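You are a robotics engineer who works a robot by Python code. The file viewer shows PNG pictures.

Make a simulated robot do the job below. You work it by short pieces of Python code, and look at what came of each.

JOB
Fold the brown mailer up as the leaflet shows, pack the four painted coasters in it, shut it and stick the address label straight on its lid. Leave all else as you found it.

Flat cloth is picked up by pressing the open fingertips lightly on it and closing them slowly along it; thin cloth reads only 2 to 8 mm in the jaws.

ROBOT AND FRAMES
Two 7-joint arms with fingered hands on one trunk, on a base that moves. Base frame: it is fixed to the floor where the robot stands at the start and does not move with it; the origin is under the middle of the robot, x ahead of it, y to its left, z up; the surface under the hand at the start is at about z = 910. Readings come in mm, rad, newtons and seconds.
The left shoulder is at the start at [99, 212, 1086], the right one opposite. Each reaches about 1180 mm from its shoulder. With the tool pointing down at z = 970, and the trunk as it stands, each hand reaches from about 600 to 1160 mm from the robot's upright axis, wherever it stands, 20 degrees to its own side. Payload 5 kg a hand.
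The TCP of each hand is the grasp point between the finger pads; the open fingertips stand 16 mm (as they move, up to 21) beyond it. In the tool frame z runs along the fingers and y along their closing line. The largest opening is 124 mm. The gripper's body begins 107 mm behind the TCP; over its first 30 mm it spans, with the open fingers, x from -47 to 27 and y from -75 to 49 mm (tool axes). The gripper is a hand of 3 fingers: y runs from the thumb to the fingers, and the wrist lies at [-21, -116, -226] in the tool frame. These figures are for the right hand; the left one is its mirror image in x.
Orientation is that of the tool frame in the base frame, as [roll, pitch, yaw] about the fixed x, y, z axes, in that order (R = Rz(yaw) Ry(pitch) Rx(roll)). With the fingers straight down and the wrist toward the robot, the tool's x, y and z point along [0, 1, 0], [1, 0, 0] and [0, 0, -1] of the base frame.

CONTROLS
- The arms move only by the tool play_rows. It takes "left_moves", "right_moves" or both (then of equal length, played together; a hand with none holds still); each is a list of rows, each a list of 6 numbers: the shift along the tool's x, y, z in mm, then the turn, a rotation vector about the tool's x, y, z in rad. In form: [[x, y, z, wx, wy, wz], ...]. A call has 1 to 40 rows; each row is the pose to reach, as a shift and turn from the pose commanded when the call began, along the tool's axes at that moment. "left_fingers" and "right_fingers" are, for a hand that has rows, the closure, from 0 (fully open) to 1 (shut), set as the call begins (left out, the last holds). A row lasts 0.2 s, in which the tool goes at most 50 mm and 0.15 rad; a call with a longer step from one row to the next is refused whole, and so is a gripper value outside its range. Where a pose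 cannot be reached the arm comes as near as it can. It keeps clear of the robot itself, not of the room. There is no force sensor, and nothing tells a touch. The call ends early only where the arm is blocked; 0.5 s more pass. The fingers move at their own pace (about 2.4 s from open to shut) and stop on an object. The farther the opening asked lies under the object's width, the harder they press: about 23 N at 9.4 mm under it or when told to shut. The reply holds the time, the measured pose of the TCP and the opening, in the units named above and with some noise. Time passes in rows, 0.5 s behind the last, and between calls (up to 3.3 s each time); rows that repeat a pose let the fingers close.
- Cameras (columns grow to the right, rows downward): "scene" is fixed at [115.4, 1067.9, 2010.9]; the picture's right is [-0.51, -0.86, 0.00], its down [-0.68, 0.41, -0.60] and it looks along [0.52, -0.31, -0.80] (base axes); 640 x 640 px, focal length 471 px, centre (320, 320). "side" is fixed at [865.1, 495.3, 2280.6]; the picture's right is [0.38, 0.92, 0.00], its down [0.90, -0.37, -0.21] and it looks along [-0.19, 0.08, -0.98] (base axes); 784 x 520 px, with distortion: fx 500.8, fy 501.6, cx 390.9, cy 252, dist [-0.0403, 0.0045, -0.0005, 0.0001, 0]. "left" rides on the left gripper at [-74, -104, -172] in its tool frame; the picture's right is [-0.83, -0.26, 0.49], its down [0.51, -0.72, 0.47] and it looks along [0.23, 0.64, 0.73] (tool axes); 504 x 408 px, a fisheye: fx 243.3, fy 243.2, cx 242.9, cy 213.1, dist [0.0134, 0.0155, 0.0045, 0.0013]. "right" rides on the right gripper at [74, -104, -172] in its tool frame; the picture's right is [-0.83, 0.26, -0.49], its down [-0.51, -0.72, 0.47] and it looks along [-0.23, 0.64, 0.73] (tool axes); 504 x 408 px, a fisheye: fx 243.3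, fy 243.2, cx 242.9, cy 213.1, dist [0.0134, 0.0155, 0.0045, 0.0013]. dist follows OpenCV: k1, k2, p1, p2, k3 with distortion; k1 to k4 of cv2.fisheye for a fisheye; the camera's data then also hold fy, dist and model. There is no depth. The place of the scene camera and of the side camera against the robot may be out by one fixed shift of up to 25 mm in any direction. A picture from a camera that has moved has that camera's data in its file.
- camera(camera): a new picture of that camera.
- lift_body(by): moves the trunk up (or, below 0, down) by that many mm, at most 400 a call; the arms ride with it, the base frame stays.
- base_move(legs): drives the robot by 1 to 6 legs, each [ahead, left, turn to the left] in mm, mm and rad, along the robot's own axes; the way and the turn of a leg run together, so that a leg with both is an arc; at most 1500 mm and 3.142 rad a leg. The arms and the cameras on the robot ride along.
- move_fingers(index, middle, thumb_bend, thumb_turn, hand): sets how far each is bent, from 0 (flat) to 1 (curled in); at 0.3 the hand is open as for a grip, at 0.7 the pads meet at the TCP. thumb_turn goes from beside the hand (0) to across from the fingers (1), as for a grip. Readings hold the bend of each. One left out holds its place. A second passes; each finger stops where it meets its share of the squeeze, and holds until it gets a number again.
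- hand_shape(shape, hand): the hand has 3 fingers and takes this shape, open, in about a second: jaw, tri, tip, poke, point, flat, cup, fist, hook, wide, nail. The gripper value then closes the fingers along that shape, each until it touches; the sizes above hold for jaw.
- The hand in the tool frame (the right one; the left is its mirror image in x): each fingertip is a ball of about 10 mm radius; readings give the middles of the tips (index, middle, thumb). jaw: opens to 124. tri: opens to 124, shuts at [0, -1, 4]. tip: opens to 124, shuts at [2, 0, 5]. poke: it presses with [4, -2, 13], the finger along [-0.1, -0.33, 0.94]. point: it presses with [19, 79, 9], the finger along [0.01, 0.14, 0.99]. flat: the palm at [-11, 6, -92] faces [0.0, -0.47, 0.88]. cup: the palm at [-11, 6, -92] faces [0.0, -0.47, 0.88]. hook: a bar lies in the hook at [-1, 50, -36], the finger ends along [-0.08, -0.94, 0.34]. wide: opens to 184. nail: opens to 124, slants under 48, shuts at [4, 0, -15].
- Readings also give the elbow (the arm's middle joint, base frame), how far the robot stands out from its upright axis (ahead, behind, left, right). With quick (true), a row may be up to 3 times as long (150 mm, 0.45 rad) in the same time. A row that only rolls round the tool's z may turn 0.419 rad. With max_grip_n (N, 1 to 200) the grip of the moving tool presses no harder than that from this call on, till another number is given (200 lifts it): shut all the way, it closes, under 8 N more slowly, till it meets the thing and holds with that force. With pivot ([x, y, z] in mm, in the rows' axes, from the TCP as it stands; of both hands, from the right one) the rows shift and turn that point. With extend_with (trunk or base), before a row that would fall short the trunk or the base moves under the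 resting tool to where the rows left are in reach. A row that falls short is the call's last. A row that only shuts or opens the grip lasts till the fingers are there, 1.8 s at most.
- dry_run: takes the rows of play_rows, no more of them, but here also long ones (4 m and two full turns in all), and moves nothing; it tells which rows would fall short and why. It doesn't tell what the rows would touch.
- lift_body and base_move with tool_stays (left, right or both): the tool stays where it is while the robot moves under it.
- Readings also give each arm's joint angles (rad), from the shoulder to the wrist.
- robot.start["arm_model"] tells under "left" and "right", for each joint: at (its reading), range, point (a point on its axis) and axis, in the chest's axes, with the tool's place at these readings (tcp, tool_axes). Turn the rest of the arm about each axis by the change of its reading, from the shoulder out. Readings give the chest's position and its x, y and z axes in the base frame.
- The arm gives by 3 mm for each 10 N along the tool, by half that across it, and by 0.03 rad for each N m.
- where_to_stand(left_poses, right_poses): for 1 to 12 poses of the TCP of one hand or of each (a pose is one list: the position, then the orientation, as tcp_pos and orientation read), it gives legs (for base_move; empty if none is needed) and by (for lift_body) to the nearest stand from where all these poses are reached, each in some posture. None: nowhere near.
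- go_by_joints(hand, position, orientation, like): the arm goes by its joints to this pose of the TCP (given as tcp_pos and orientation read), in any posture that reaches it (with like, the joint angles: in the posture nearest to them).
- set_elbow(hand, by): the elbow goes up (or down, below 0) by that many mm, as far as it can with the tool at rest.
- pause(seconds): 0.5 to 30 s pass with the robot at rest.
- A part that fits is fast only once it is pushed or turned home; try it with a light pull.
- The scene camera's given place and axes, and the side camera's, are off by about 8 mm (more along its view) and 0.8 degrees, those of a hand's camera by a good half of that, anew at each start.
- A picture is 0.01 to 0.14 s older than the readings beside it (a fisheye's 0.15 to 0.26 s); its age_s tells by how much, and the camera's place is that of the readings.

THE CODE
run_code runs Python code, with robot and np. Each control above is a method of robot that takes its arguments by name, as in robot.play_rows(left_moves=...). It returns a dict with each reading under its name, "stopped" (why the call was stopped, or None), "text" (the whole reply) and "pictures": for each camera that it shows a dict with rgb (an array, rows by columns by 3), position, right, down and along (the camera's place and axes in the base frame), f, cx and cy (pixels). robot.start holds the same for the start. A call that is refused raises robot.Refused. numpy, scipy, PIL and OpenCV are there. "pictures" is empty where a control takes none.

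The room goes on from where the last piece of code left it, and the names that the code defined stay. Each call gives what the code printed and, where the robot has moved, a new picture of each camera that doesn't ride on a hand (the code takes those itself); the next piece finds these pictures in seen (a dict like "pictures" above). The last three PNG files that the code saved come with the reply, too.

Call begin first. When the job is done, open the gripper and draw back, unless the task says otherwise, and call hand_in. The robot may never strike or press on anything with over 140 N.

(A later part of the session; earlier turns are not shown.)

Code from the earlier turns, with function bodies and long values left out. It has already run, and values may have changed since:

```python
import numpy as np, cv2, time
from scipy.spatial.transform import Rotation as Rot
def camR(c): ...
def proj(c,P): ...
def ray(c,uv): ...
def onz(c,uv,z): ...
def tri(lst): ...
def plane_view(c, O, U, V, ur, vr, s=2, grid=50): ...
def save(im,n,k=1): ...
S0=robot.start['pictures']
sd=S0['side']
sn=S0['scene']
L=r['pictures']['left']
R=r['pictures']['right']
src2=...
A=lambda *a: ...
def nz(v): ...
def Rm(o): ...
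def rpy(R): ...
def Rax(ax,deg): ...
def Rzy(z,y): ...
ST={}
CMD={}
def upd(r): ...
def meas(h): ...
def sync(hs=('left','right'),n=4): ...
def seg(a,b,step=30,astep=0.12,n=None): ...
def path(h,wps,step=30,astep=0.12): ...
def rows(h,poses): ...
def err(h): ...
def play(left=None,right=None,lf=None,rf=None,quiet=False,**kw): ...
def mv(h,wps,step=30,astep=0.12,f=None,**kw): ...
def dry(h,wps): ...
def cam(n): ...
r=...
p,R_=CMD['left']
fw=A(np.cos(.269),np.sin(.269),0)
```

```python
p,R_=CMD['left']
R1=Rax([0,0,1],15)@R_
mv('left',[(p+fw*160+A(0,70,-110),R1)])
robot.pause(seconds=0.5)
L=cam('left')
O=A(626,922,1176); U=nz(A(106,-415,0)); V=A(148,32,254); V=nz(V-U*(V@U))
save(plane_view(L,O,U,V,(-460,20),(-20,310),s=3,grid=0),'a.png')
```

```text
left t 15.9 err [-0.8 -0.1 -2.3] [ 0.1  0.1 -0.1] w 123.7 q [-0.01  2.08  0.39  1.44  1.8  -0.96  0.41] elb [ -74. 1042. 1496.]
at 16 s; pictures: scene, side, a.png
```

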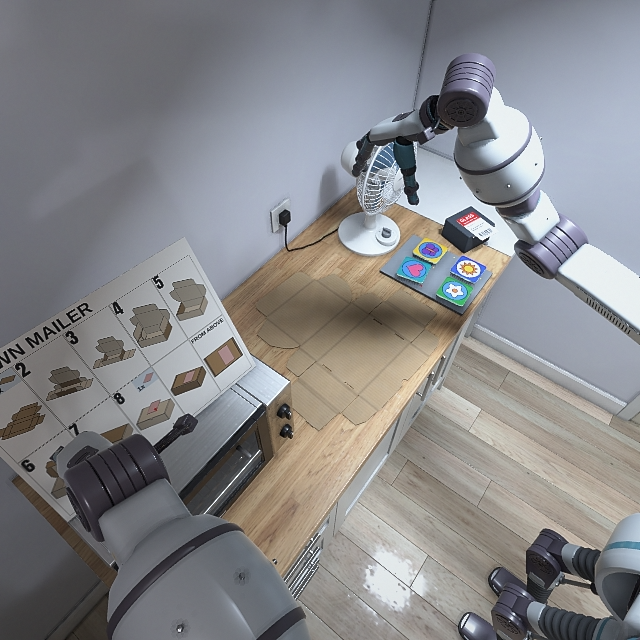

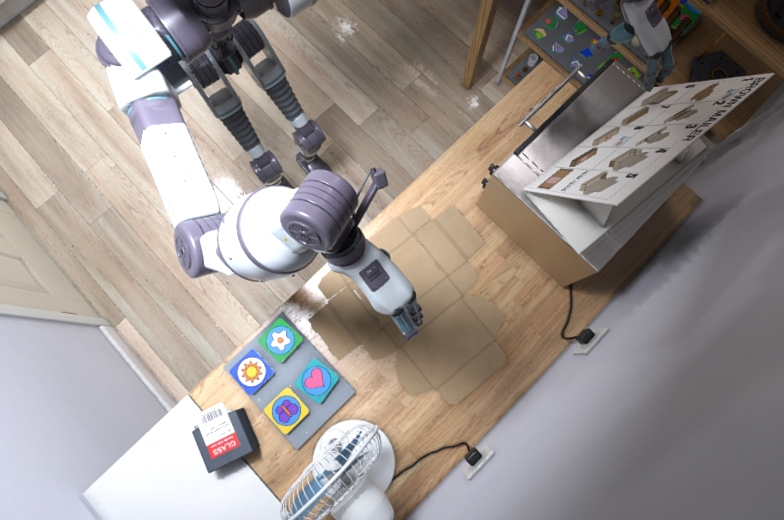

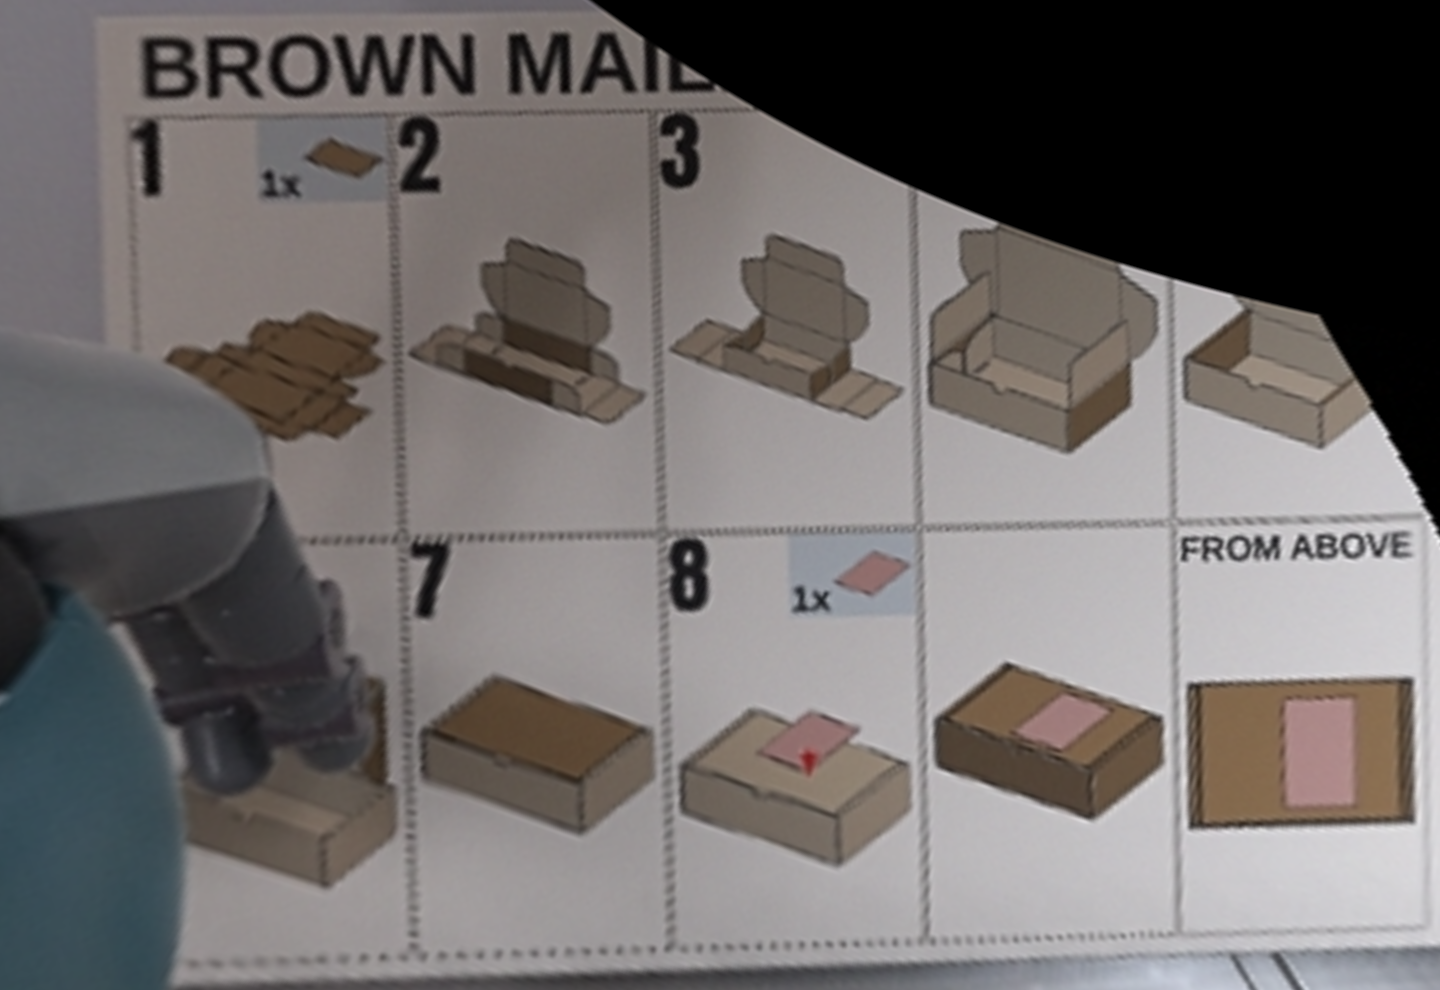

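```python
src3='''
WO=A(665,590,910); WH=0.275
def setW(o,h):
    global WO,WH,WR
    WO=np.asarray(o,float); WH=h; WR=np.stack([A(np.sin(h),-np.cos(h),0),A(np.cos(h),np.sin(h),0),A(0,0,1)],1)
setW(WO,WH)
def W(u,v,z): return WO+WR@A(u,v,z)
def toW(p): return (np.asarray(p,float)-WO)@WR
RD=np.array([[-1,0,0],[0,1,0],[0,0,-1.]])  # tool down, y forward, in W
def RW(yaw=0,pitch=0,roll=0):
    # yaw: about up (left positive); pitch: fingers swing toward +y tool (forward); roll: about the forward axis
    return WR@Rax([0,0,1],yaw)@Rax([0,1,0],roll)@Rax([1,0,0],pitch)@RD
def top(c,ur=(-320,320),vr=(-180,380),z=0,s=1.6,grid=50):
    return plane_view(c,W(0,0,z),WR[:,0],WR[:,1],ur,vr,s,grid)
'''
open('h3.py','w').write(src3); exec(src3)
p,R_=CMD['left']
mv('left',[(p-fw*170+A(0,-70,70),RW())])
mv('right',[(W(380,-120,330),RW(20))])
CAL=[]
def grab(h):
    upd(robot.pause(seconds=0.6)); c=cam(h); c['hand']=h; c['tcp']=meas(h); return c
for (u,v,z,yw,pt,rl) in [(-200,-200,330,0,0,0),(-120,0,170,0,0,0),(-60,60,140,-30,0,0),(-100,120,150,-50,-10,0),(-60,-20,220,20,0,0),(-40,60,110,-10,25,0),(-80,-40,120,-20,-15,0)]:
    mv('left',[(W(u,v,z),RW(yw,pt,rl))]); CAL.append(grab('left'))
save(np.concatenate([np.concatenate([c['rgb'] for c in CAL[1:4]],1),np.concatenate([c['rgb'] for c in CAL[4:7]],1)],0),'a.png')
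```

```text
left t 18.5 err [0.3 2.7 0.1] [ 0.3 -0.3  0.2] w 123.8 q [ 0.7   1.72  0.24  1.84  1.67 -1.43  0.31] elb [-206. 1066. 1371.]
right t 21.6 err [ 2.  -0.2  0.1] [ 0.1 -0.4  0.1] w 123.8 q [ 1.49  1.18 -0.56  1.93  1.41 -1.53  0.26] elb [ 325. -168. 1220.]
left t 25.0 err [-0.6  2.9 -1.2] [0.2 0.1 0.2] w 123.8 q [ 0.08  2.35  0.58  2.3   1.55 -0.92  1.31] elb [ -38.  960. 1605.]
left t 28.0 err [ 0.1  1.7 -2.8] [-0.   0.1  0.2] w 123.8 q [-0.73  2.48  1.02  1.85  1.18 -1.    1.36] elb [ 192.  965. 1440.]
left t 30.8 err [ 3.3 -0.  -1.7] [-0.2  0.   0. ] w 123.8 q [-0.89  2.56  1.13  1.58  1.45 -0.72  0.6 ] elb [ 238.  943. 1386.]
left t 33.2 err [-22.3 -23.7  -6.8] [-2.1 -4.7 10.2] w 123.8 q [-1.16  2.56  1.56  1.39  1.5  -1.02  0.13] elb [ 250.  946. 1290.]
left t 36.1 err [ 15.8 -18.6 -31.3] [-1.8 -2.1 -8.5] w 123.8 q [-1.14  2.56  1.63  1.84  0.96 -1.52  1.48] elb [ 254.  947. 1295.]
left t 38.7 err [ 17.9 -37.7 -23.8] [-1.8 -2.  -8.6] w 123.8 q [-1.1   2.55  1.18  1.79  0.27 -0.78  1.67] elb [ 247.  950. 1300.]
left t 41.0 err [ 23.2 -18.4 -30. ] [-2.  -2.1 -8.5] w 123.8 q [-0.91  2.56  1.13  1.69  1.51 -0.89  0.66] elb [ 243.  943. 1371.]
at 42 s; pictures: scene, side, a.png
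```

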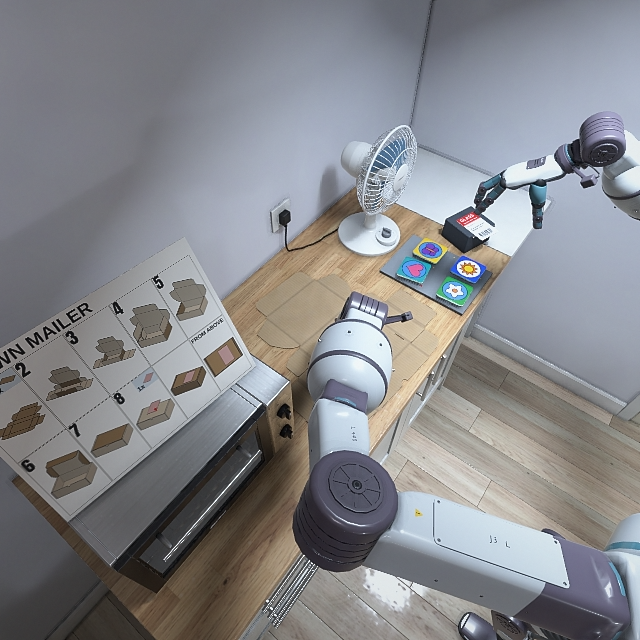

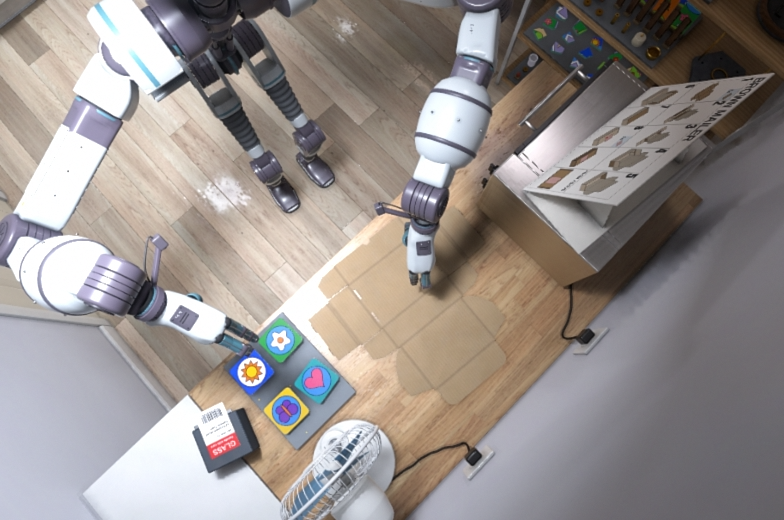

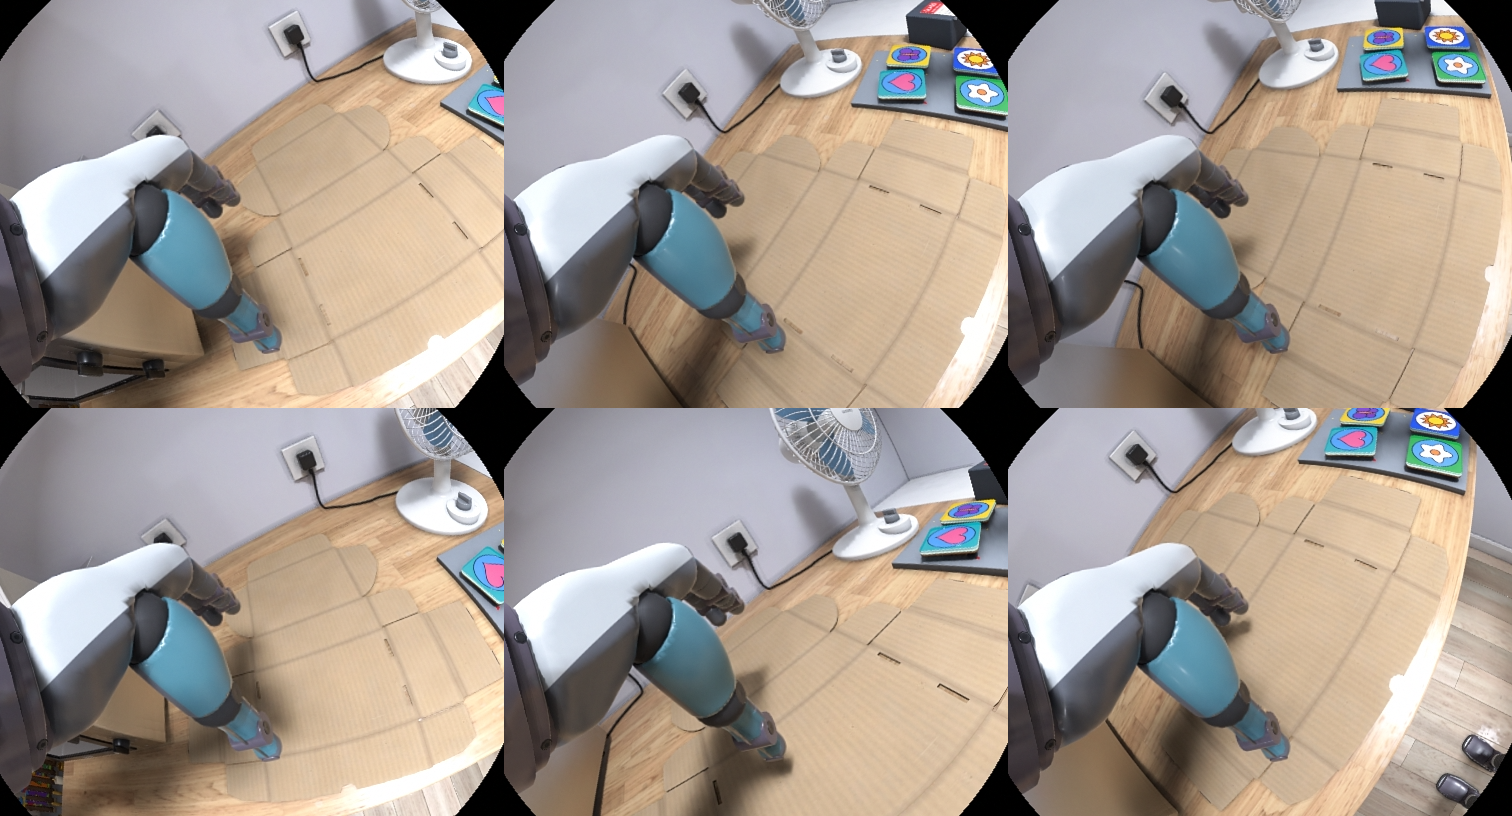

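```python
src4='''
from scipy.optimize import least_squares
AM=robot.start['arm_model']
def chest():
    return np.array(ST['chest position'],float),np.array(ST['chest axes'],float).T
def fk(h,q,ch=None,full=False):
    m=AM[h]; R=np.eye(3); t=np.zeros(3); pts=[]
    for i in range(7):
        a=nz(m['axis'][i]); p=np.array(m['point'][i]); pts.append(R@p+t)
        Ri=Rot.from_rotvec(a*(q[i]-m['at'][i])).as_matrix()
        t=t+R@(p-Ri@p); R=R@Ri
    P=R@np.array(m['tcp'])+t; Q=R@np.array(m['tool_axes']).T
    cp,cR=ch or chest()
    if full: return cp+cR@P,cR@Q,[cp+cR@x for x in pts]
    return cp+cR@P,cR@Q
def ik(h,p,R,q0,ch=None,w=0.5,wl=0.0):
    rg=np.array(AM[h]['range']); q0=np.clip(q0,rg[:,0]+.02,rg[:,1]-.02); mid=rg.mean(1); hw=(rg[:,1]-rg[:,0])/2
    def f(q):
        P,Q=fk(h,q,ch); return np.r_[P-p,300*Rot.from_matrix(Q@R.T).as_rotvec(),w*(q-q0),wl*((q-mid)/hw)**4]
    s=least_squares(f,q0,bounds=(rg[:,0]+.01,rg[:,1]-.01),max_nfev=60)
    return s.x,np.linalg.norm(s.fun[:6])
def margin(h,q):
    rg=np.array(AM[h]['range']); return np.minimum(q-rg[:,0],rg[:,1]-q)
STDK=set(robot.start.keys())
def extra(r):
    return [l for l in r['text'].split('\\n') if l.split(':')[0] not in STDK]
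_pr=robot.play_rows
'''
open('h4.py','w').write(src4); exec(src4)
s=open('h2.py').read().replace("""        if r['stopped']:
            print('STOPPED:',r['stopped']); print(r['text'][:600])""","""        ex=extra(r)
        if ex: print('NOTE',ex)
        if r['stopped'] or any('short' in l for l in ex):
            print('STOPPED:',r['stopped'])""")
open('h2.py','w').write(s); st_=dict(ST); exec(s); ST.update(st_)
sync()
for h in ('left','right'):
    P,Q,pts=fk(h,ST[h+'_joint angles'],full=True); print(P-meas(h)[0],Rot.from_matrix(Q@meas(h)[1].T).as_rotvec(),[toW(x).round() for x in pts])
print(toW(chest()[0]))
for h,sg in (('left',-1),('right',1)):
  for (u,v,z,yw,pt) in [(100,0,60,0,0),(100,0,60,45,0),(100,0,60,90,0),(0,-80,30,0,45),(0,-80,30,30,45),(0,150,60,30,0)]:
    q,e=ik(h,W(u*sg,v,z),RW(yw*sg,pt),A(1,.8,0,1.6,1,-1,0),w=0.1,wl=3); print(h,(u,v,z,yw,pt),q.round(2),round(e,1),toW(fk(h,q,full=True)[2][3]).round())
```

```text
[-1.44083066  0.03637318 -0.49867952] [5.67235966e-05 2.65187196e-04 2.45527078e-03] [array([-139., -722.,  373.]), array([-223., -721.,  373.]), array([-301., -605.,  404.]), array([-457., -312.,  464.]), array([-358., -212.,  427.]), array([-112.,  -66.,  334.]), array([-100.,  -47.,  284.])]
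[-1.20565448  1.15153756  0.18083083] [-0.00016022  0.00061577  0.00317224] [array([ 117., -723.,  373.]), array([ 200., -723.,  373.]), array([ 333., -675.,  348.]), array([ 636., -532.,  309.]), array([ 592., -418.,  388.]), array([ 438., -221.,  555.]), array([ 427., -190.,  511.])]
[ -11.38911271 -740.42878666  381.3       ]
left (100, 0, 60, 0, 0) [ 1.58  0.67 -1.24  1.83  0.72 -1.41  1.09] 0.1 [-493. -351.  231.]
left (100, 0, 60, 45, 0) [ 1.44  0.68 -1.    1.7   1.14 -1.17  0.07] 0.0 [-501. -375.  191.]
left (100, 0, 60, 90, 0) [ 1.63  0.63 -1.2   1.41  1.77 -1.26 -0.91] 0.0 [-478. -334.  248.]
left (0, -80, 30, 0, 45) [ 0.67  0.3  -0.76  2.1  -0.66 -1.1   0.94] 0.0 [-342. -572.  -67.]
left (0, -80, 30, 30, 45) [ 0.69  0.52 -0.64  2.09  0.05 -0.61  0.54] 0.0 [-441. -574.  -28.]
left (0, 150, 60, 30, 0) [ 1.67  0.36 -1.21  1.2   1.04 -1.06  0.28] 0.0 [-359. -279.  247.]
right (100, 0, 60, 0, 0) [ 1.61  0.71 -1.28  1.83  0.75 -1.36  1.09] 0.1 [ 488. -361.  246.]
right (100, 0, 60, 45, 0) [ 1.46  0.72 -1.03  1.7   1.18 -1.14  0.05] 0.0 [ 495. -384.  203.]
right (100, 0, 60, 90, 0) [ 1.63  0.65 -1.2   1.4   1.79 -1.27 -0.94] 0.0 [ 466. -343.  250.]
right (0, -80, 30, 0, 45) [ 0.65  0.33 -0.73  2.12 -0.63 -1.07  0.93] 0.0 [ 333. -584.  -66.]
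right (0, -80, 30, 30, 45) [ 0.66  0.53 -0.59  2.1   0.12 -0.58  0.47] 0.0 [ 426. -588.  -28.]
right (0, 150, 60, 30, 0) [ 1.65  0.38 -1.19  1.21  1.05 -1.07  0.25] 0.0 [ 349. -286.  243.]
at 44 s; pictures: scene, side
```

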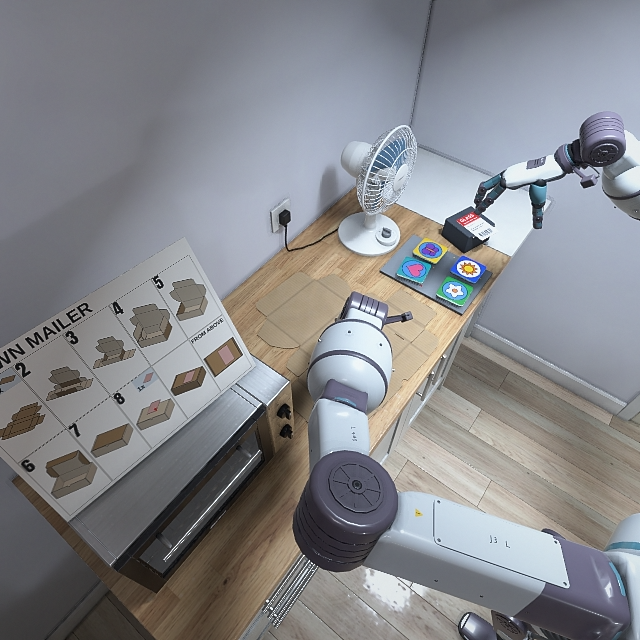

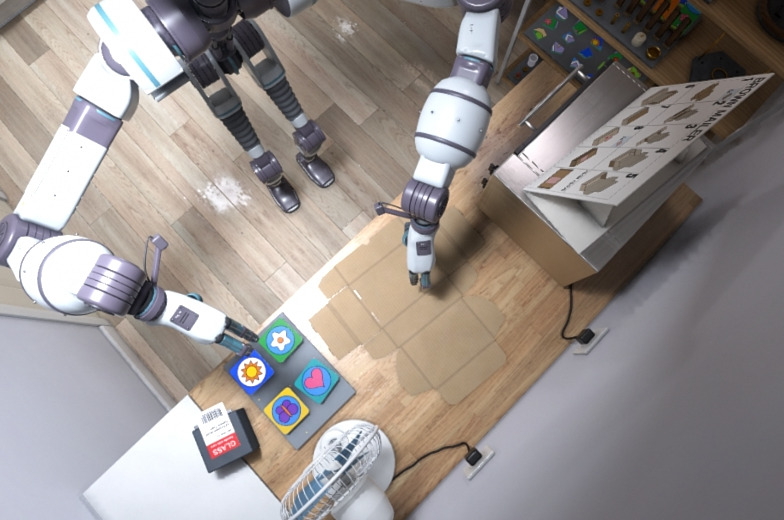

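```python
mv('left',[(W(-80,-60,180),None),(W(-200,-260,260),RW(0))])
r=upd(robot.set_elbow(hand='left',by=-300)); print(extra(r),r['left_joint angles'],toW(r['left_elbow']))
sync(n=1)
```

```text
NOTE ["left joints allow a turn about the tool's z of: [4.363, -1.571]"]
left t 46.8 err [-1.5 -3.8 -2.3] [ 0.3  0.1 -0.2] w 123.8 q [-0.45  2.04  1.13  2.5   1.28 -1.33  1.42] elb [ -12. 1058. 1428.]
['left hand out of reach, approached as far as the arm can: row 1'] [-1.131, 2.016, 1.885, 2.503, 1.218, -1.627, 1.323] [-638.98925142 -483.44996284  390.9       ]
at 50 s; pictures: scene, side
```

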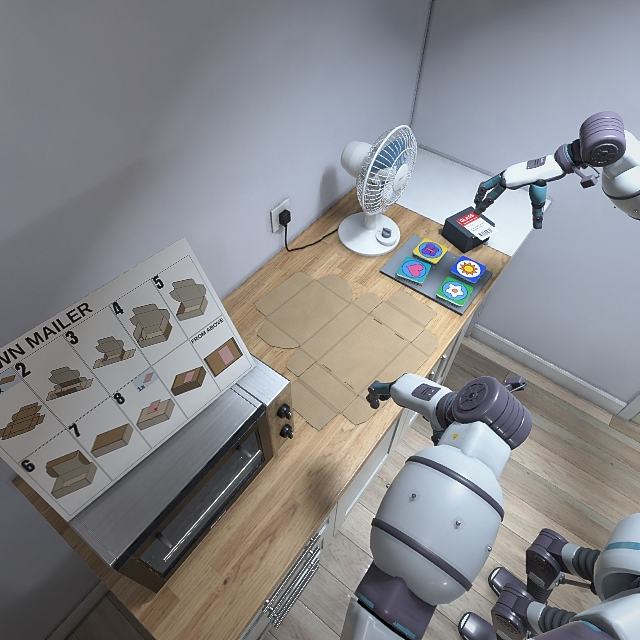

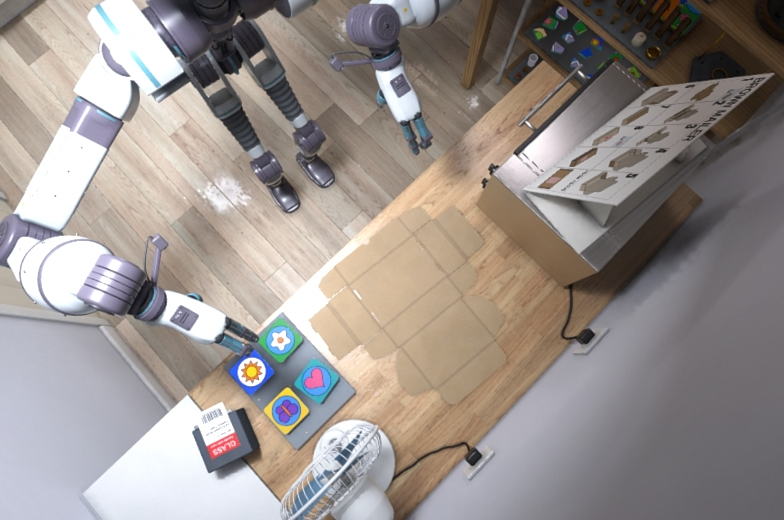

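```python
q0=np.array(ST['left_joint angles'])
tp=W(-200,-200,300)
q1,e=ik('left',tp,RW(0),A(1.8,1.0,-1.2,2.2,1.2,-1.5,1.2),w=0.1,wl=3); print(q1.round(2),e)
for t in np.linspace(0,1,9):
    P,Q,pts=fk('left',q0+(q1-q0)*t,full=True); print(round(t,2),toW(P).round(),toW(pts[5]).round(),toW(pts[3]).round())
print(toW(onz(sd,(492,0),700)),toW(A(-219,1364,0)))
```

```text
[ 2.26  1.08 -1.48  2.32  1.29 -1.52  1.25] 0.030693483587449596
0.0 [-198. -263.  260.] [-219. -380.  485.] [-640. -482.  392.]
0.12 [-281. -255.  279.] [-258. -377.  501.] [-664. -548.  452.]
0.25 [-358. -262.  291.] [-315. -382.  512.] [-684. -622.  462.]
0.38 [-404. -272.  286.] [-368. -388.  509.] [-698. -673.  428.]
0.5 [-407. -269.  268.] [-396. -386.  494.] [-702. -683.  374.]
0.62 [-367. -250.  256.] [-389. -367.  481.] [-696. -649.  330.]
0.75 [-301. -227.  260.] [-347. -341.  483.] [-680. -584.  320.]
0.88 [-236. -210.  278.] [-284. -321.  501.] [-657. -515.  361.]
1.0 [-200. -200.  300.] [-221. -316.  526.] [-628. -473.  446.]
[-933.08498877 -604.82598188 -210.        ] [-984.96459523 -640.6065455  -910.        ]
at 50 s; pictures: none, as the robot has not moved
```

```python
s=open('h2.py').read().replace("any('short' in l for l in ex)","any(('short' in l or 'out of reach' in l or 'blocked' in l) for l in ex)").replace("        ex=extra(r)\n","        ex=[l for l in extra(r) if 'joints allow a turn' not in l]\n")
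s+='''
def gj(h,p,R,like=None):
    a=dict(hand=h,position=[float(x) for x in p],orientation=[float(x) for x in rpy(R)])
    if like is not None: a['like']=[float(x) for x in like]
    r=upd(robot.go_by_joints(**a)); print(extra(r),r['stopped'],r[h+'_joint angles']); sync((h,),1); return r
'''
open('h2.py','w').write(s); st_=dict(ST); cm_=dict(CMD); exec(s); ST.update(st_); CMD.update(cm_)
gj('left',tp,RW(0),q1)
mv('left',[(W(-260,-200,300),RW(0))])
for (u,v,z,yw,pt,rl) in [(200,-150,300,0,0,0),(120,0,170,0,0,0),(60,60,140,30,0,0),(80,60,150,55,-10,0),(80,-20,200,-15,0,0),(40,60,110,10,25,0),(80,-40,120,20,-15,0),(60,0,120,20,0,-20)]:
    mv('right',[(W(u,v,z),RW(yw,pt,rl))]); CAL.append(grab('right'))
mv('right',[(W(300,-150,300),RW(0))])
```

```text
[] None [2.201, 1.082, -1.428, 2.327, 1.274, -1.539, 1.241]
left t 63.4 err [0.1 2.1 0.8] [-0.1 -0.1 -0.3] w 123.8 q [ 2.17  1.22 -1.4   2.32  1.3  -1.49  1.09] elb [ -20. 1080. 1329.]
right t 65.4 err [-2.8  0.3  0.2] [-0.1  0.2 -0.1] w 123.8 q [ 1.65  0.92 -0.8   2.21  1.1  -1.8   1.01] elb [ 414.  -71. 1211.]
right t 68.2 err [-1.8  1.2  4.3] [-0.1  0.3 -0. ] w 123.8 q [ 1.58  0.68 -1.    1.86  0.81 -1.59  0.93] elb [ 453.   34. 1149.]
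right t 70.4 err [-4.1 -0.9  1.9] [ 0.1 -0.2  0.1] w 123.8 q [ 1.59  0.58 -1.02  1.6   1.03 -1.29  0.35] elb [ 468.   81. 1146.]
right t 72.3 err [-1.5  0.3  1.5] [0.1 0.2 0.1] w 123.8 q [ 1.68  0.51 -1.03  1.37  1.33 -1.44 -0.22] elb [ 488.  113. 1176.]
right t 75.5 err [-2.9  0.9 -0.4] [ 0.3 -0.3 -0.2] w 123.8 q [ 1.67  0.59 -1.07  1.89  0.75 -1.81  1.26] elb [ 476.   74. 1173.]
right t 77.7 err [-1.9 -0.8  1. ] [-0.4 -0.   0.1] w 123.8 q [ 1.5   0.66 -1.19  1.87  0.33 -1.12  1.06] elb [ 444.   38. 1114.]
right t 79.9 err [-4.4 -0.   1.7] [ 0.2 -0.   0.1] w 123.8 q [ 1.7   0.66 -1.2   1.77  1.15 -1.49  0.67] elb [ 468.   44. 1186.]
right t 81.7 err [-3.9  1.6  1.4] [-0.1  0.2  0.1] w 123.8 q [ 1.74  0.6  -1.35  1.85  0.72 -1.49  0.73] elb [ 480.   77. 1196.]
right t 85.2 err [-2.9  0.1  0.1] [-0.2 -0.1  0.1] w 123.8 q [ 1.84  1.21 -1.01  2.17  1.25 -1.55  0.88] elb [ 334. -169. 1266.]
at 85 s; pictures: scene, side
```

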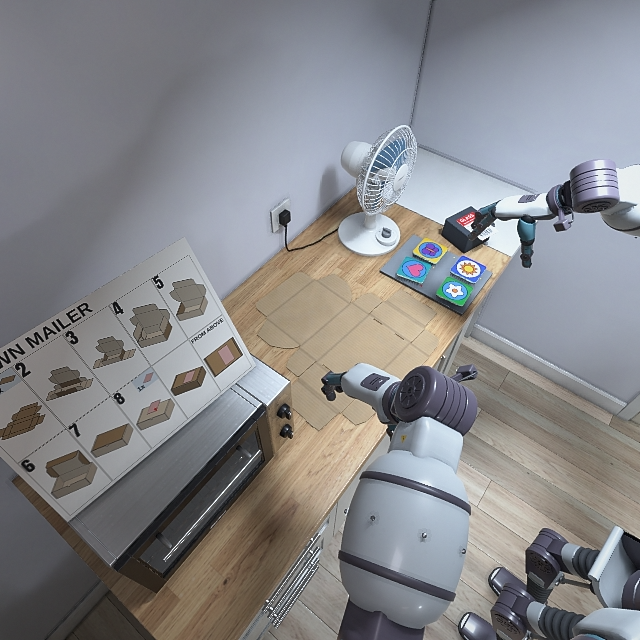

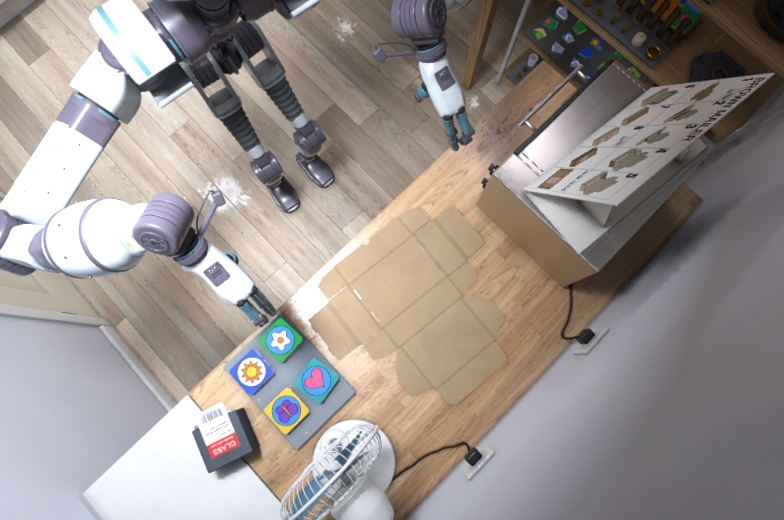

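```python
FIX=[dict(seen['side'],hand='side'),dict(seen['scene'],hand='scene')]
src5='''
COR={k:np.zeros(6) for k in ('left','right','side','scene')}
def corr(c,x=None):
    if x is None: x=COR[c['hand']]
    R=camR(c); R2=Rot.from_rotvec(x[3:]).as_matrix()@R; d=dict(c)
    d['position']=c['position']+x[:3]@R; d['right'],d['down'],d['along']=R2; return d
def look(h,wait=0.5):
    if wait: upd(robot.pause(seconds=wait))
    c=cam(h); c['hand']=h; return corr(c)
'''
open('h5.py','w').write(src5); exec(src5)
ALL=CAL+FIX
def handmask(h):
    m=np.full((408,504),255,np.uint8)
    poly=np.array([(0,170),(150,125),(200,130),(250,190),(245,225),(225,230),(292,325),(288,360),(240,362),(215,330),(120,275),(40,345),(0,370)])
    if h=='right': poly=np.c_[486-poly[:,0],poly[:,1]]; poly[poly[:,0]==486,0]=504
    cv2.fillPoly(m,[poly.astype(np.int32)],0)
    yy,xx=np.mgrid[:408,:504]; m[np.hypot(xx-243,yy-213)>255]=0
    return cv2.erode(m,np.ones((9,9),np.uint8),borderValue=0)
HM={h:handmask(h) for h in ('left','right')}
ur=(-305,290); vr=(-135,440); s_=1.5
def prep(c,z):
    cc=corr(c); g=cv2.cvtColor(top(cc,ur,vr,z,s_,0),cv2.COLOR_RGB2GRAY).astype(np.float32)
    mk=HM.get(c['hand'],np.full(c['rgb'].shape[:2],255,np.uint8)).copy(); mk[c['rgb'].min(2)>250]=0
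    m=top(dict(cc,rgb=mk),ur,vr,z,s_,0)>200
    g=np.log(g+10); g=cv2.GaussianBlur(g,(0,0),1.8)-cv2.GaussianBlur(g,(0,0),7)
    return g,cv2.erode(m.astype(np.uint8),np.ones((49,49),np.uint8),borderValue=0),cc
def px2W(x,y,z): return W(ur[0]+x/s_,vr[1]-y/s_,z)
def match(z,sr):
    PP=[prep(c,z) for c in ALL]; M=[]; r_=22
    for i,(g,m,ci) in enumerate(PP[:len(CAL)]):
        pts=cv2.goodFeaturesToTrack(g,50,0.03,25,mask=m,blockSize=15)
        if pts is None: continue
        for x,y in pts[:,0].astype(int):
            T=g[y-r_:y+r_+1,x-r_:x+r_+1]
            for j,(g2,m2,cj) in enumerate(PP):
                if j==i or not m2[y,x]: continue
                x0,y0=max(0,x-r_-sr),max(0,y-r_-sr); S=g2[y0:y+r_+sr+1,x0:x+r_+sr+1]
                res=cv2.matchTemplate(S,T,cv2.TM_CCOEFF_NORMED); _,mx,_,(a,b)=cv2.minMaxLoc(res)
                if mx<0.78 or a in (0,res.shape[1]-1) or b in (0,res.shape[0]-1): continue
                da=(res[b,a-1]-res[b,a+1])/(2*(res[b,a-1]-2*mx+res[b,a+1])); db=(res[b-1,a]-res[b+1,a])/(2*(res[b-1,a]-2*mx+res[b+1,a]))
                M.append((i,ray(ci,proj(ci,px2W(x,y,z)))@camR(ci).T,j,ray(cj,proj(cj,px2W(x0+a+da+r_,y0+b+db+r_,z)))@camR(cj).T))
    return M
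keys=['left','right','side','scene']
def solve(M,z0):
    I=np.array([m[0] for m in M]); J=np.array([m[2] for m in M]); DI=np.array([m[1] for m in M]); DJ=np.array([m[3] for m in M])
    def f(x):
        cs=[corr(c,x[6*keys.index(c['hand']):][:6]) for c in ALL]; Ps=np.array([c['position'] for c in cs]); Rs=np.array([camR(c) for c in cs])
        def hit(I,D):
            d=np.einsum('ni,nij->nj',D,Rs[I]); return Ps[I]+d*((910+x[24]-Ps[I][:,2])/d[:,2])[:,None]
        e=(hit(I,DI)-hit(J,DJ))[:,:2]
        pr=np.r_[np.tile([.2,.2,.2,100,100,100],2),np.tile([.05,.05,.05,50,50,50],2)]*x[:24]
        return np.r_[e.ravel(),pr]
    s=least_squares(f,np.r_[np.concatenate([COR[k] for k in keys]),z0],loss='cauchy',f_scale=0.7,x_scale=np.r_[np.tile([1,1,1,.002,.002,.002],4),1])
    for i,k in enumerate(keys): COR[k]=s.x[6*i:6*i+6]
    print(len(M),'med',np.median(np.abs(s.fun[:-24])),'z',s.x[24],np.bincount(J)); return s.x[24]
z=0
for sr in (32,14,6): z=solve(match(z,sr),z)
for k in keys: print(k,COR[k][:3].round(1),np.degrees(COR[k][3:]).round(2))
ZB=z
```

```text
5269 med 0.7800090995705773 z 0.2448714004856715 [435 279 284 294 220 306 257 466 297 332 330 312 268 323 294 373 199]
5528 med 0.7728474893025918 z 0.4447643961357295 [469 296 301 317 240 322 283 469 309 317 316 311 260 323 281 380 334]
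5315 med 0.7324504928428155 z 0.384778548461712 [449 291 291 303 232 307 274 451 305 304 309 297 240 323 275 354 310]
left [0.7 5.5 2.4] [ 0.25  0.34 -0.32]
right [0.5 3.2 4.2] [-0.4   0.04  0.04]
side [ -1.5 -16.4  13.8] [0.39 0.66 0.01]
scene [-2.9 15.1  2.4] [-0.61 -0.79  0.45]
at 85 s; pictures: none, as the robot has not moved
```

```python
M=match(ZB,6)
cs=[corr(c) for c in ALL]
def hit(i,d,z): d=d@camR(cs[i]); return toW(cs[i]['position']+d*(910+z-cs[i]['position'][2])/d[2])
E={}
for i,di,j,dj in M:
    e=(hit(i,di,ZB)-hit(j,dj,ZB))[:2]; E.setdefault(i,[]).append(e); E.setdefault(j,[]).append(-e)
for i in sorted(E): e=np.array(E[i]); print(i,ALL[i]['hand'],np.median(e,0).round(2),np.median(np.abs(e-np.median(e,0)),0).round(2))
acc=0;ws=0
for c in CAL:
    cc=corr(c); im=top(cc,(-290,290),(-150,400),ZB+1,2.4,0).astype(float)
    m=(top(dict(cc,rgb=HM[c['hand']]),(-290,290),(-150,400),ZB+1,2.4,0)>200).astype(np.float32)
    m=cv2.GaussianBlur(cv2.erode(m,np.ones((31,31))),(0,0),8)
    us=np.arange(-290,290,1/2.4); vs=np.arange(400,-150,-1/2.4); pc=toW(cc['position'])
    d2=(us[None]-pc[0])**2+(vs[:,None]-pc[1])**2+pc[2]**2; w=m*(1e5/d2)**5+1e-9
    acc=acc+im*w[...,None]; ws=ws+w
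MAP=(acc/ws[...,None]).astype(np.uint8)
im=np.clip((MAP.astype(float)-150)*1.8+130,0,255).astype(np.uint8)
for u in range(-250,290,50):
    cv2.putText(im,str(u),(int((u+290)*2.4),12),0,.4,(255,0,0),1)
    for v in range(-150,400,50):
        cv2.drawMarker(im,(int(round((u+290)*2.4)),int(round((400-v)*2.4))),(255,0,0),cv2.MARKER_CROSS,7,1); cv2.putText(im,str(v),(0,int((400-v)*2.4)),0,.4,(255,0,0),1)
save(im,'a.png')
```

```text
0 left [-0.41  0.09] [0.71 0.59]
1 left [ 0.41 -1.1 ] [0.62 0.63]
2 left [-0.29 -0.1 ] [0.58 0.6 ]
3 left [-1.56  0.32] [0.63 0.63]
4 left [0.56 1.04] [0.6 0.5]
5 left [-0.33  0.4 ] [0.92 0.84]
6 left [0.61 0.44] [0.53 0.69]
7 right [-0.5  -0.46] [0.61 0.6 ]
8 right [0.5  0.73] [0.49 0.76]
9 right [-1.14 -1.55] [0.44 0.45]
10 right [0.16 0.55] [0.61 0.63]
11 right [ 0.84 -0.13] [0.54 0.56]
12 right [0.05 0.35] [0.64 0.58]
13 right [0.06 0.13] [0.52 0.58]
14 right [-0.11 -0.42] [0.55 0.52]
15 side [-0.    0.06] [0.78 0.82]
16 scene [ 0.05 -0.01] [0.58 0.61]
at 85 s; pictures: a.png
```

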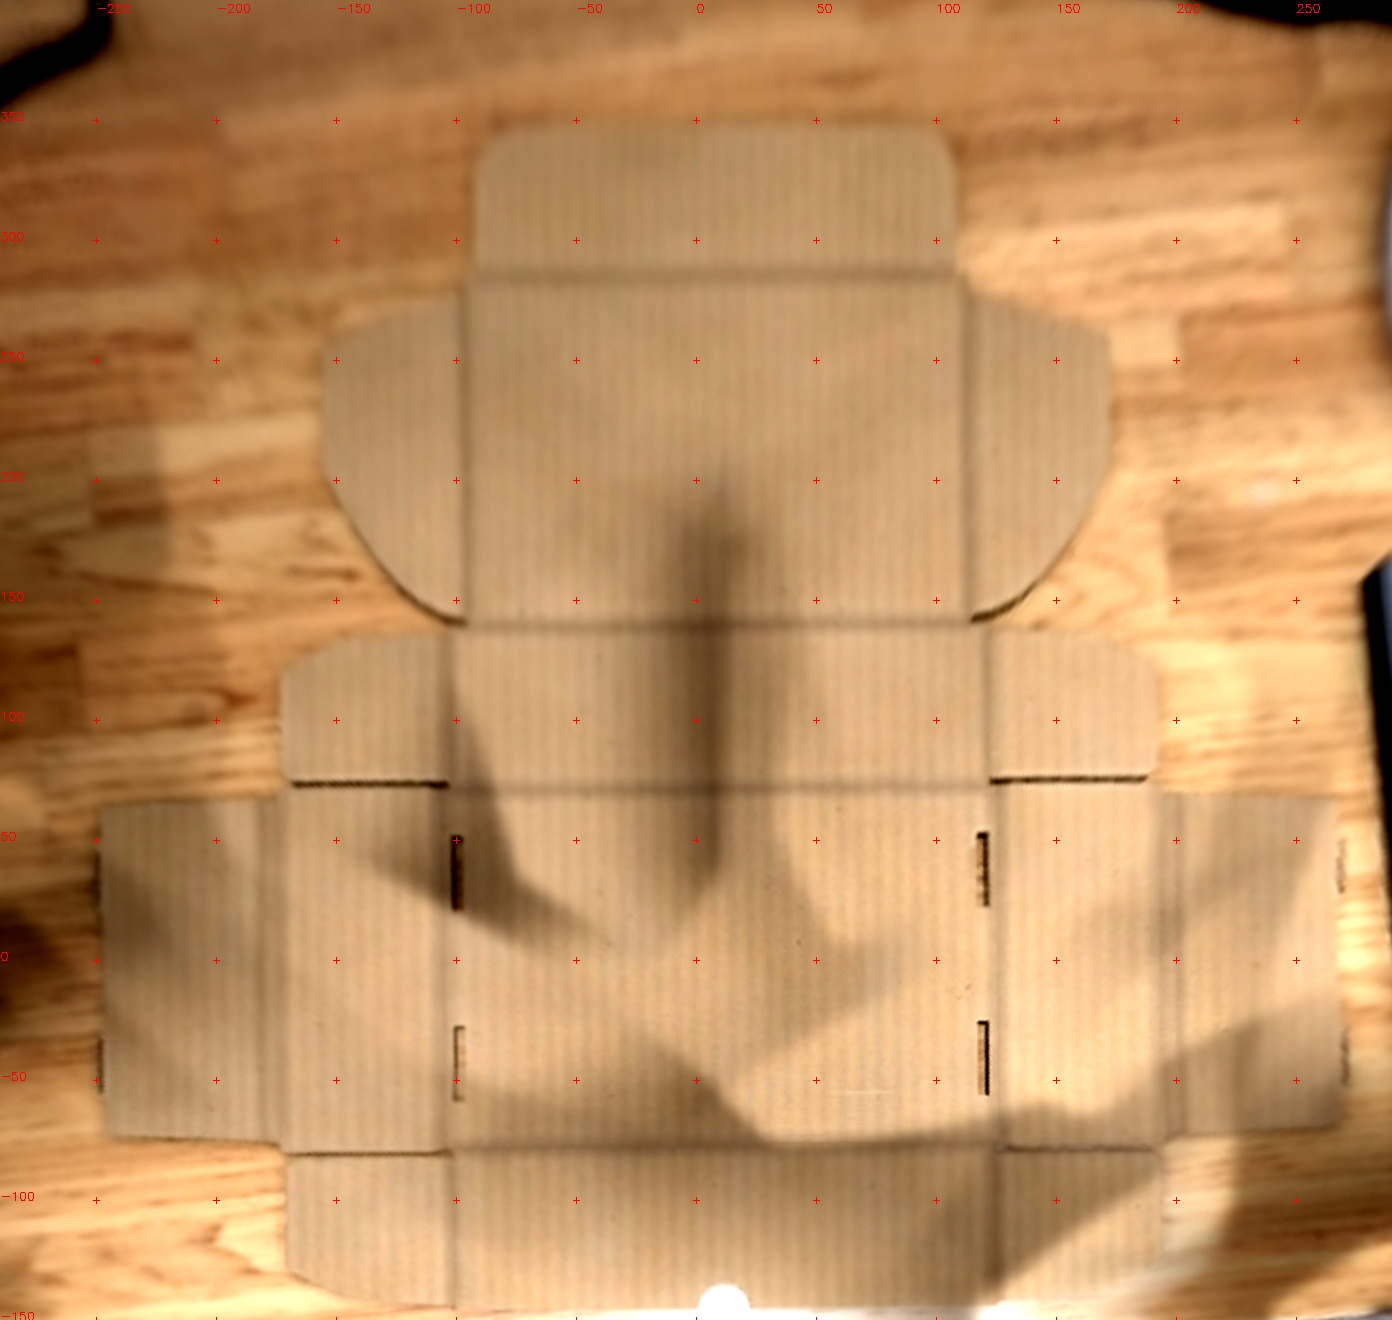

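```python
mv('left',[(W(-170,-60,170),RW(0))])
mv('right',[(W(40,20,230),RW(56))])
def toolview(c,h,yr=(-130,130),zr=(-190,50),s=1.7):
    p,R_=meas(h); return plane_view(c,p,-R_[:,1],-R_[:,2],(-yr[1],-yr[0]),(-zr[1],-zr[0]),s,50)
ims=[]
for sh,f in [('jaw',0),('jaw',1),('nail',0.65),('poke',None),('point',None),('flat',None)]:
    r=upd(robot.hand_shape(shape=sh,hand='right'))
    if f: play(rf=f,quiet=True)
    c=look('left',1.0); print(sh,f,ST['right_bend'],ST['right_fingertips'],ST['right_gripper_width']); ims.append(toolview(c,'right'))
save(np.concatenate([np.concatenate(ims[:3],1),np.concatenate(ims[3:],1)],0),'a.png')
```

```text
left t 87.9 err [ 1.2  1.  -0.4] [-0.1 -0.1 -0.3] w 123.8 q [ 2.05  0.91 -1.58  2.04  1.03 -1.32  1.19] elb [ 130. 1038. 1294.]
right t 90.6 err [-1.5  2.5  0.1] [-0.3  0.5 -0.2] w 123.8 q [ 1.8   0.6  -1.09  1.57  1.46 -1.3  -0.07] elb [ 484.   73. 1213.]
jaw 0 [0.3, 0.3, 0.3, 0.97] [[9.0, 71.0, 3.6], [-15.6, 71.7, 5.4], [0.1, -71.3, 2.6]] 123.8
jaw 1 [0.7, 0.72, 0.7, 1.0] [[7.5, 5.8, 4.9], [-15.0, 1.7, 3.2], [-0.3, -5.6, 1.6]] 0.0
nail 0.65 [0.67, 0.93, 0.48, 1.0] [[3.5, 30.7, -14.9], [-12.9, -3.1, -56.9], [2.3, -32.2, -17.1]] 43.1
poke None [0.7, 0.93, 1.0, 1.0] [[5.7, 2.2, 4.4], [-13.1, -3.6, -56.7], [9.2, -3.7, -49.3]] 0.0
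point None [0.28, 1.0, 1.0, 0.86] [[19.3, 78.1, -0.4], [-13.8, -9.0, -68.8], [23.5, 38.6, -32.3]] 119.1
flat None [0.0, 0.0, 0.32, 0.0] [[15.1, 117.6, -30.1], [-14.7, 129.8, -24.4], [52.4, 68.8, -58.7]] 119.1
at 111 s; pictures: scene, side, a.png
```

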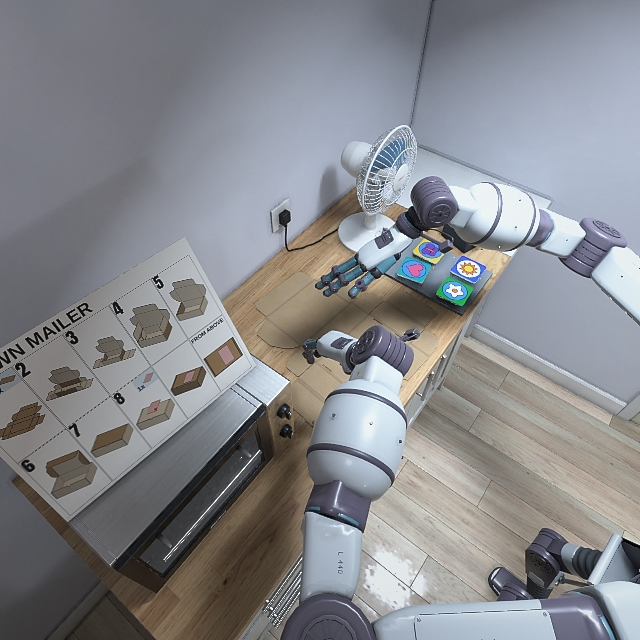

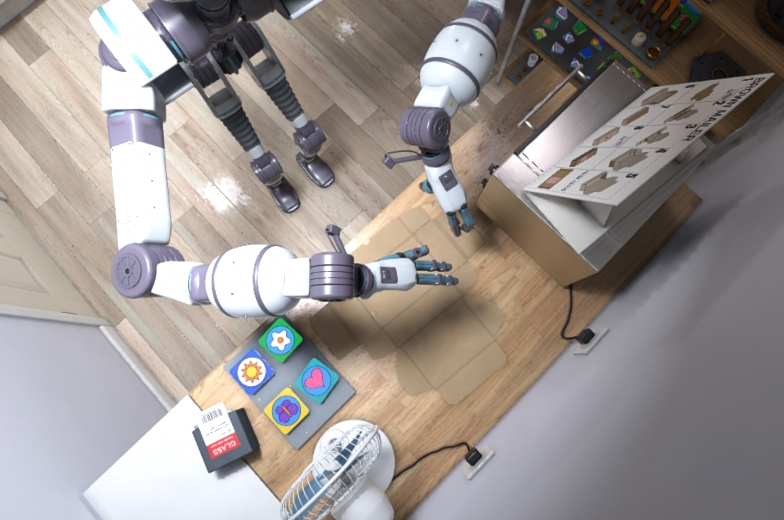

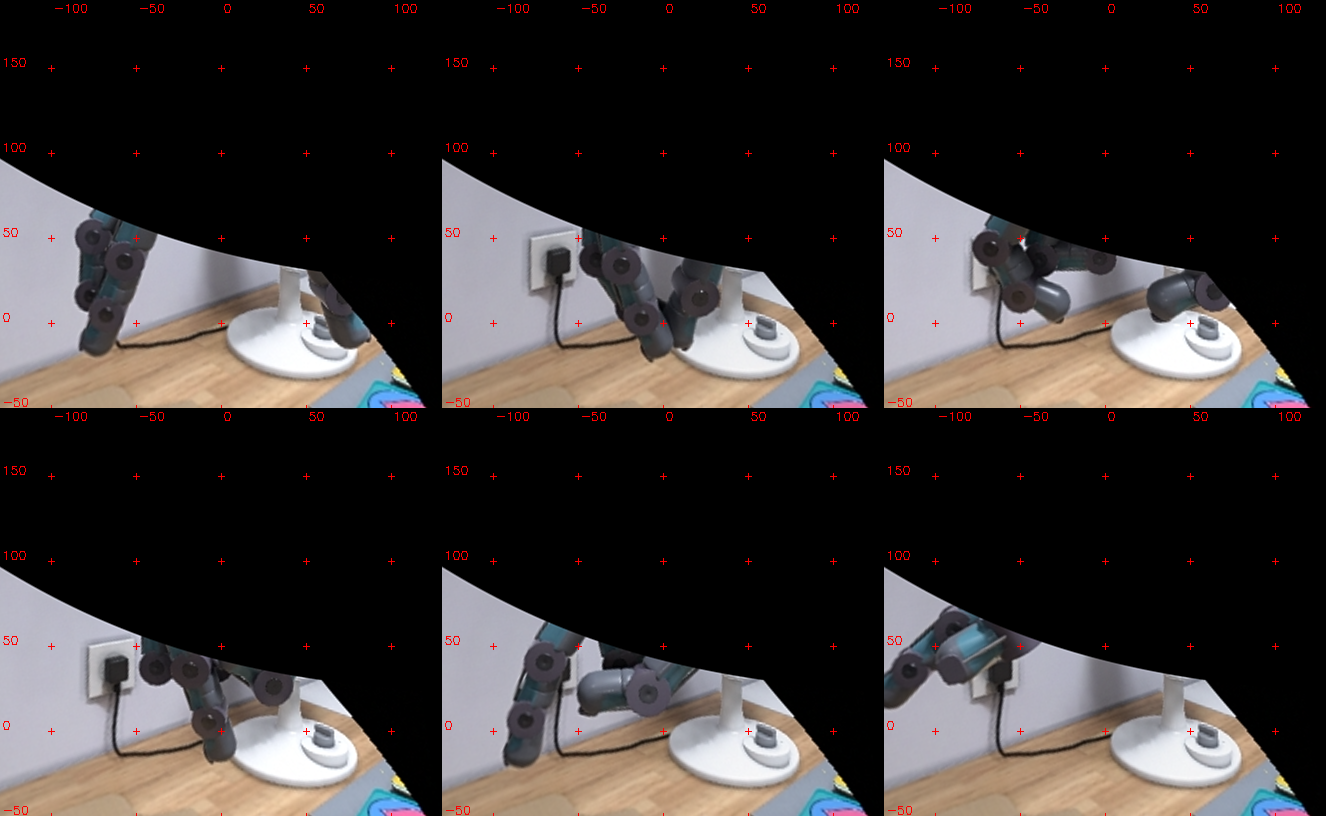

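```python
mv('left',[(W(-150,-30,270),RW(0,25))])
ims=[]
for sh,f in [('jaw',0),('jaw',1),('nail',0.65),('poke',None),('point',None),('flat',None)]:
    r=upd(robot.hand_shape(shape=sh,hand='right'))
    if f: play(rf=f,quiet=True)
    c=look('left',1.0); ims.append(toolview(c,'right',yr=(-130,140),zr=(-200,40),s=1.9))
save(np.concatenate([np.concatenate(ims[:3],1),np.concatenate(ims[3:],1)],0),'a.png')
print(toW(c['position']),(c['position']-meas('right')[0])@meas('right')[1])
```

```text
left t 111.8 err [1.4 2.2 1.2] [ 0.   0.1 -0.2] w 123.8 q [ 2.07  0.92 -1.52  2.16  0.63 -1.32  1.36] elb [ 124. 1042. 1306.]
[ -78.16236245 -195.96384827  378.71556294] [ 242.50857313  -23.94572371 -148.67307682]
at 134 s; pictures: scene, side, a.png
```

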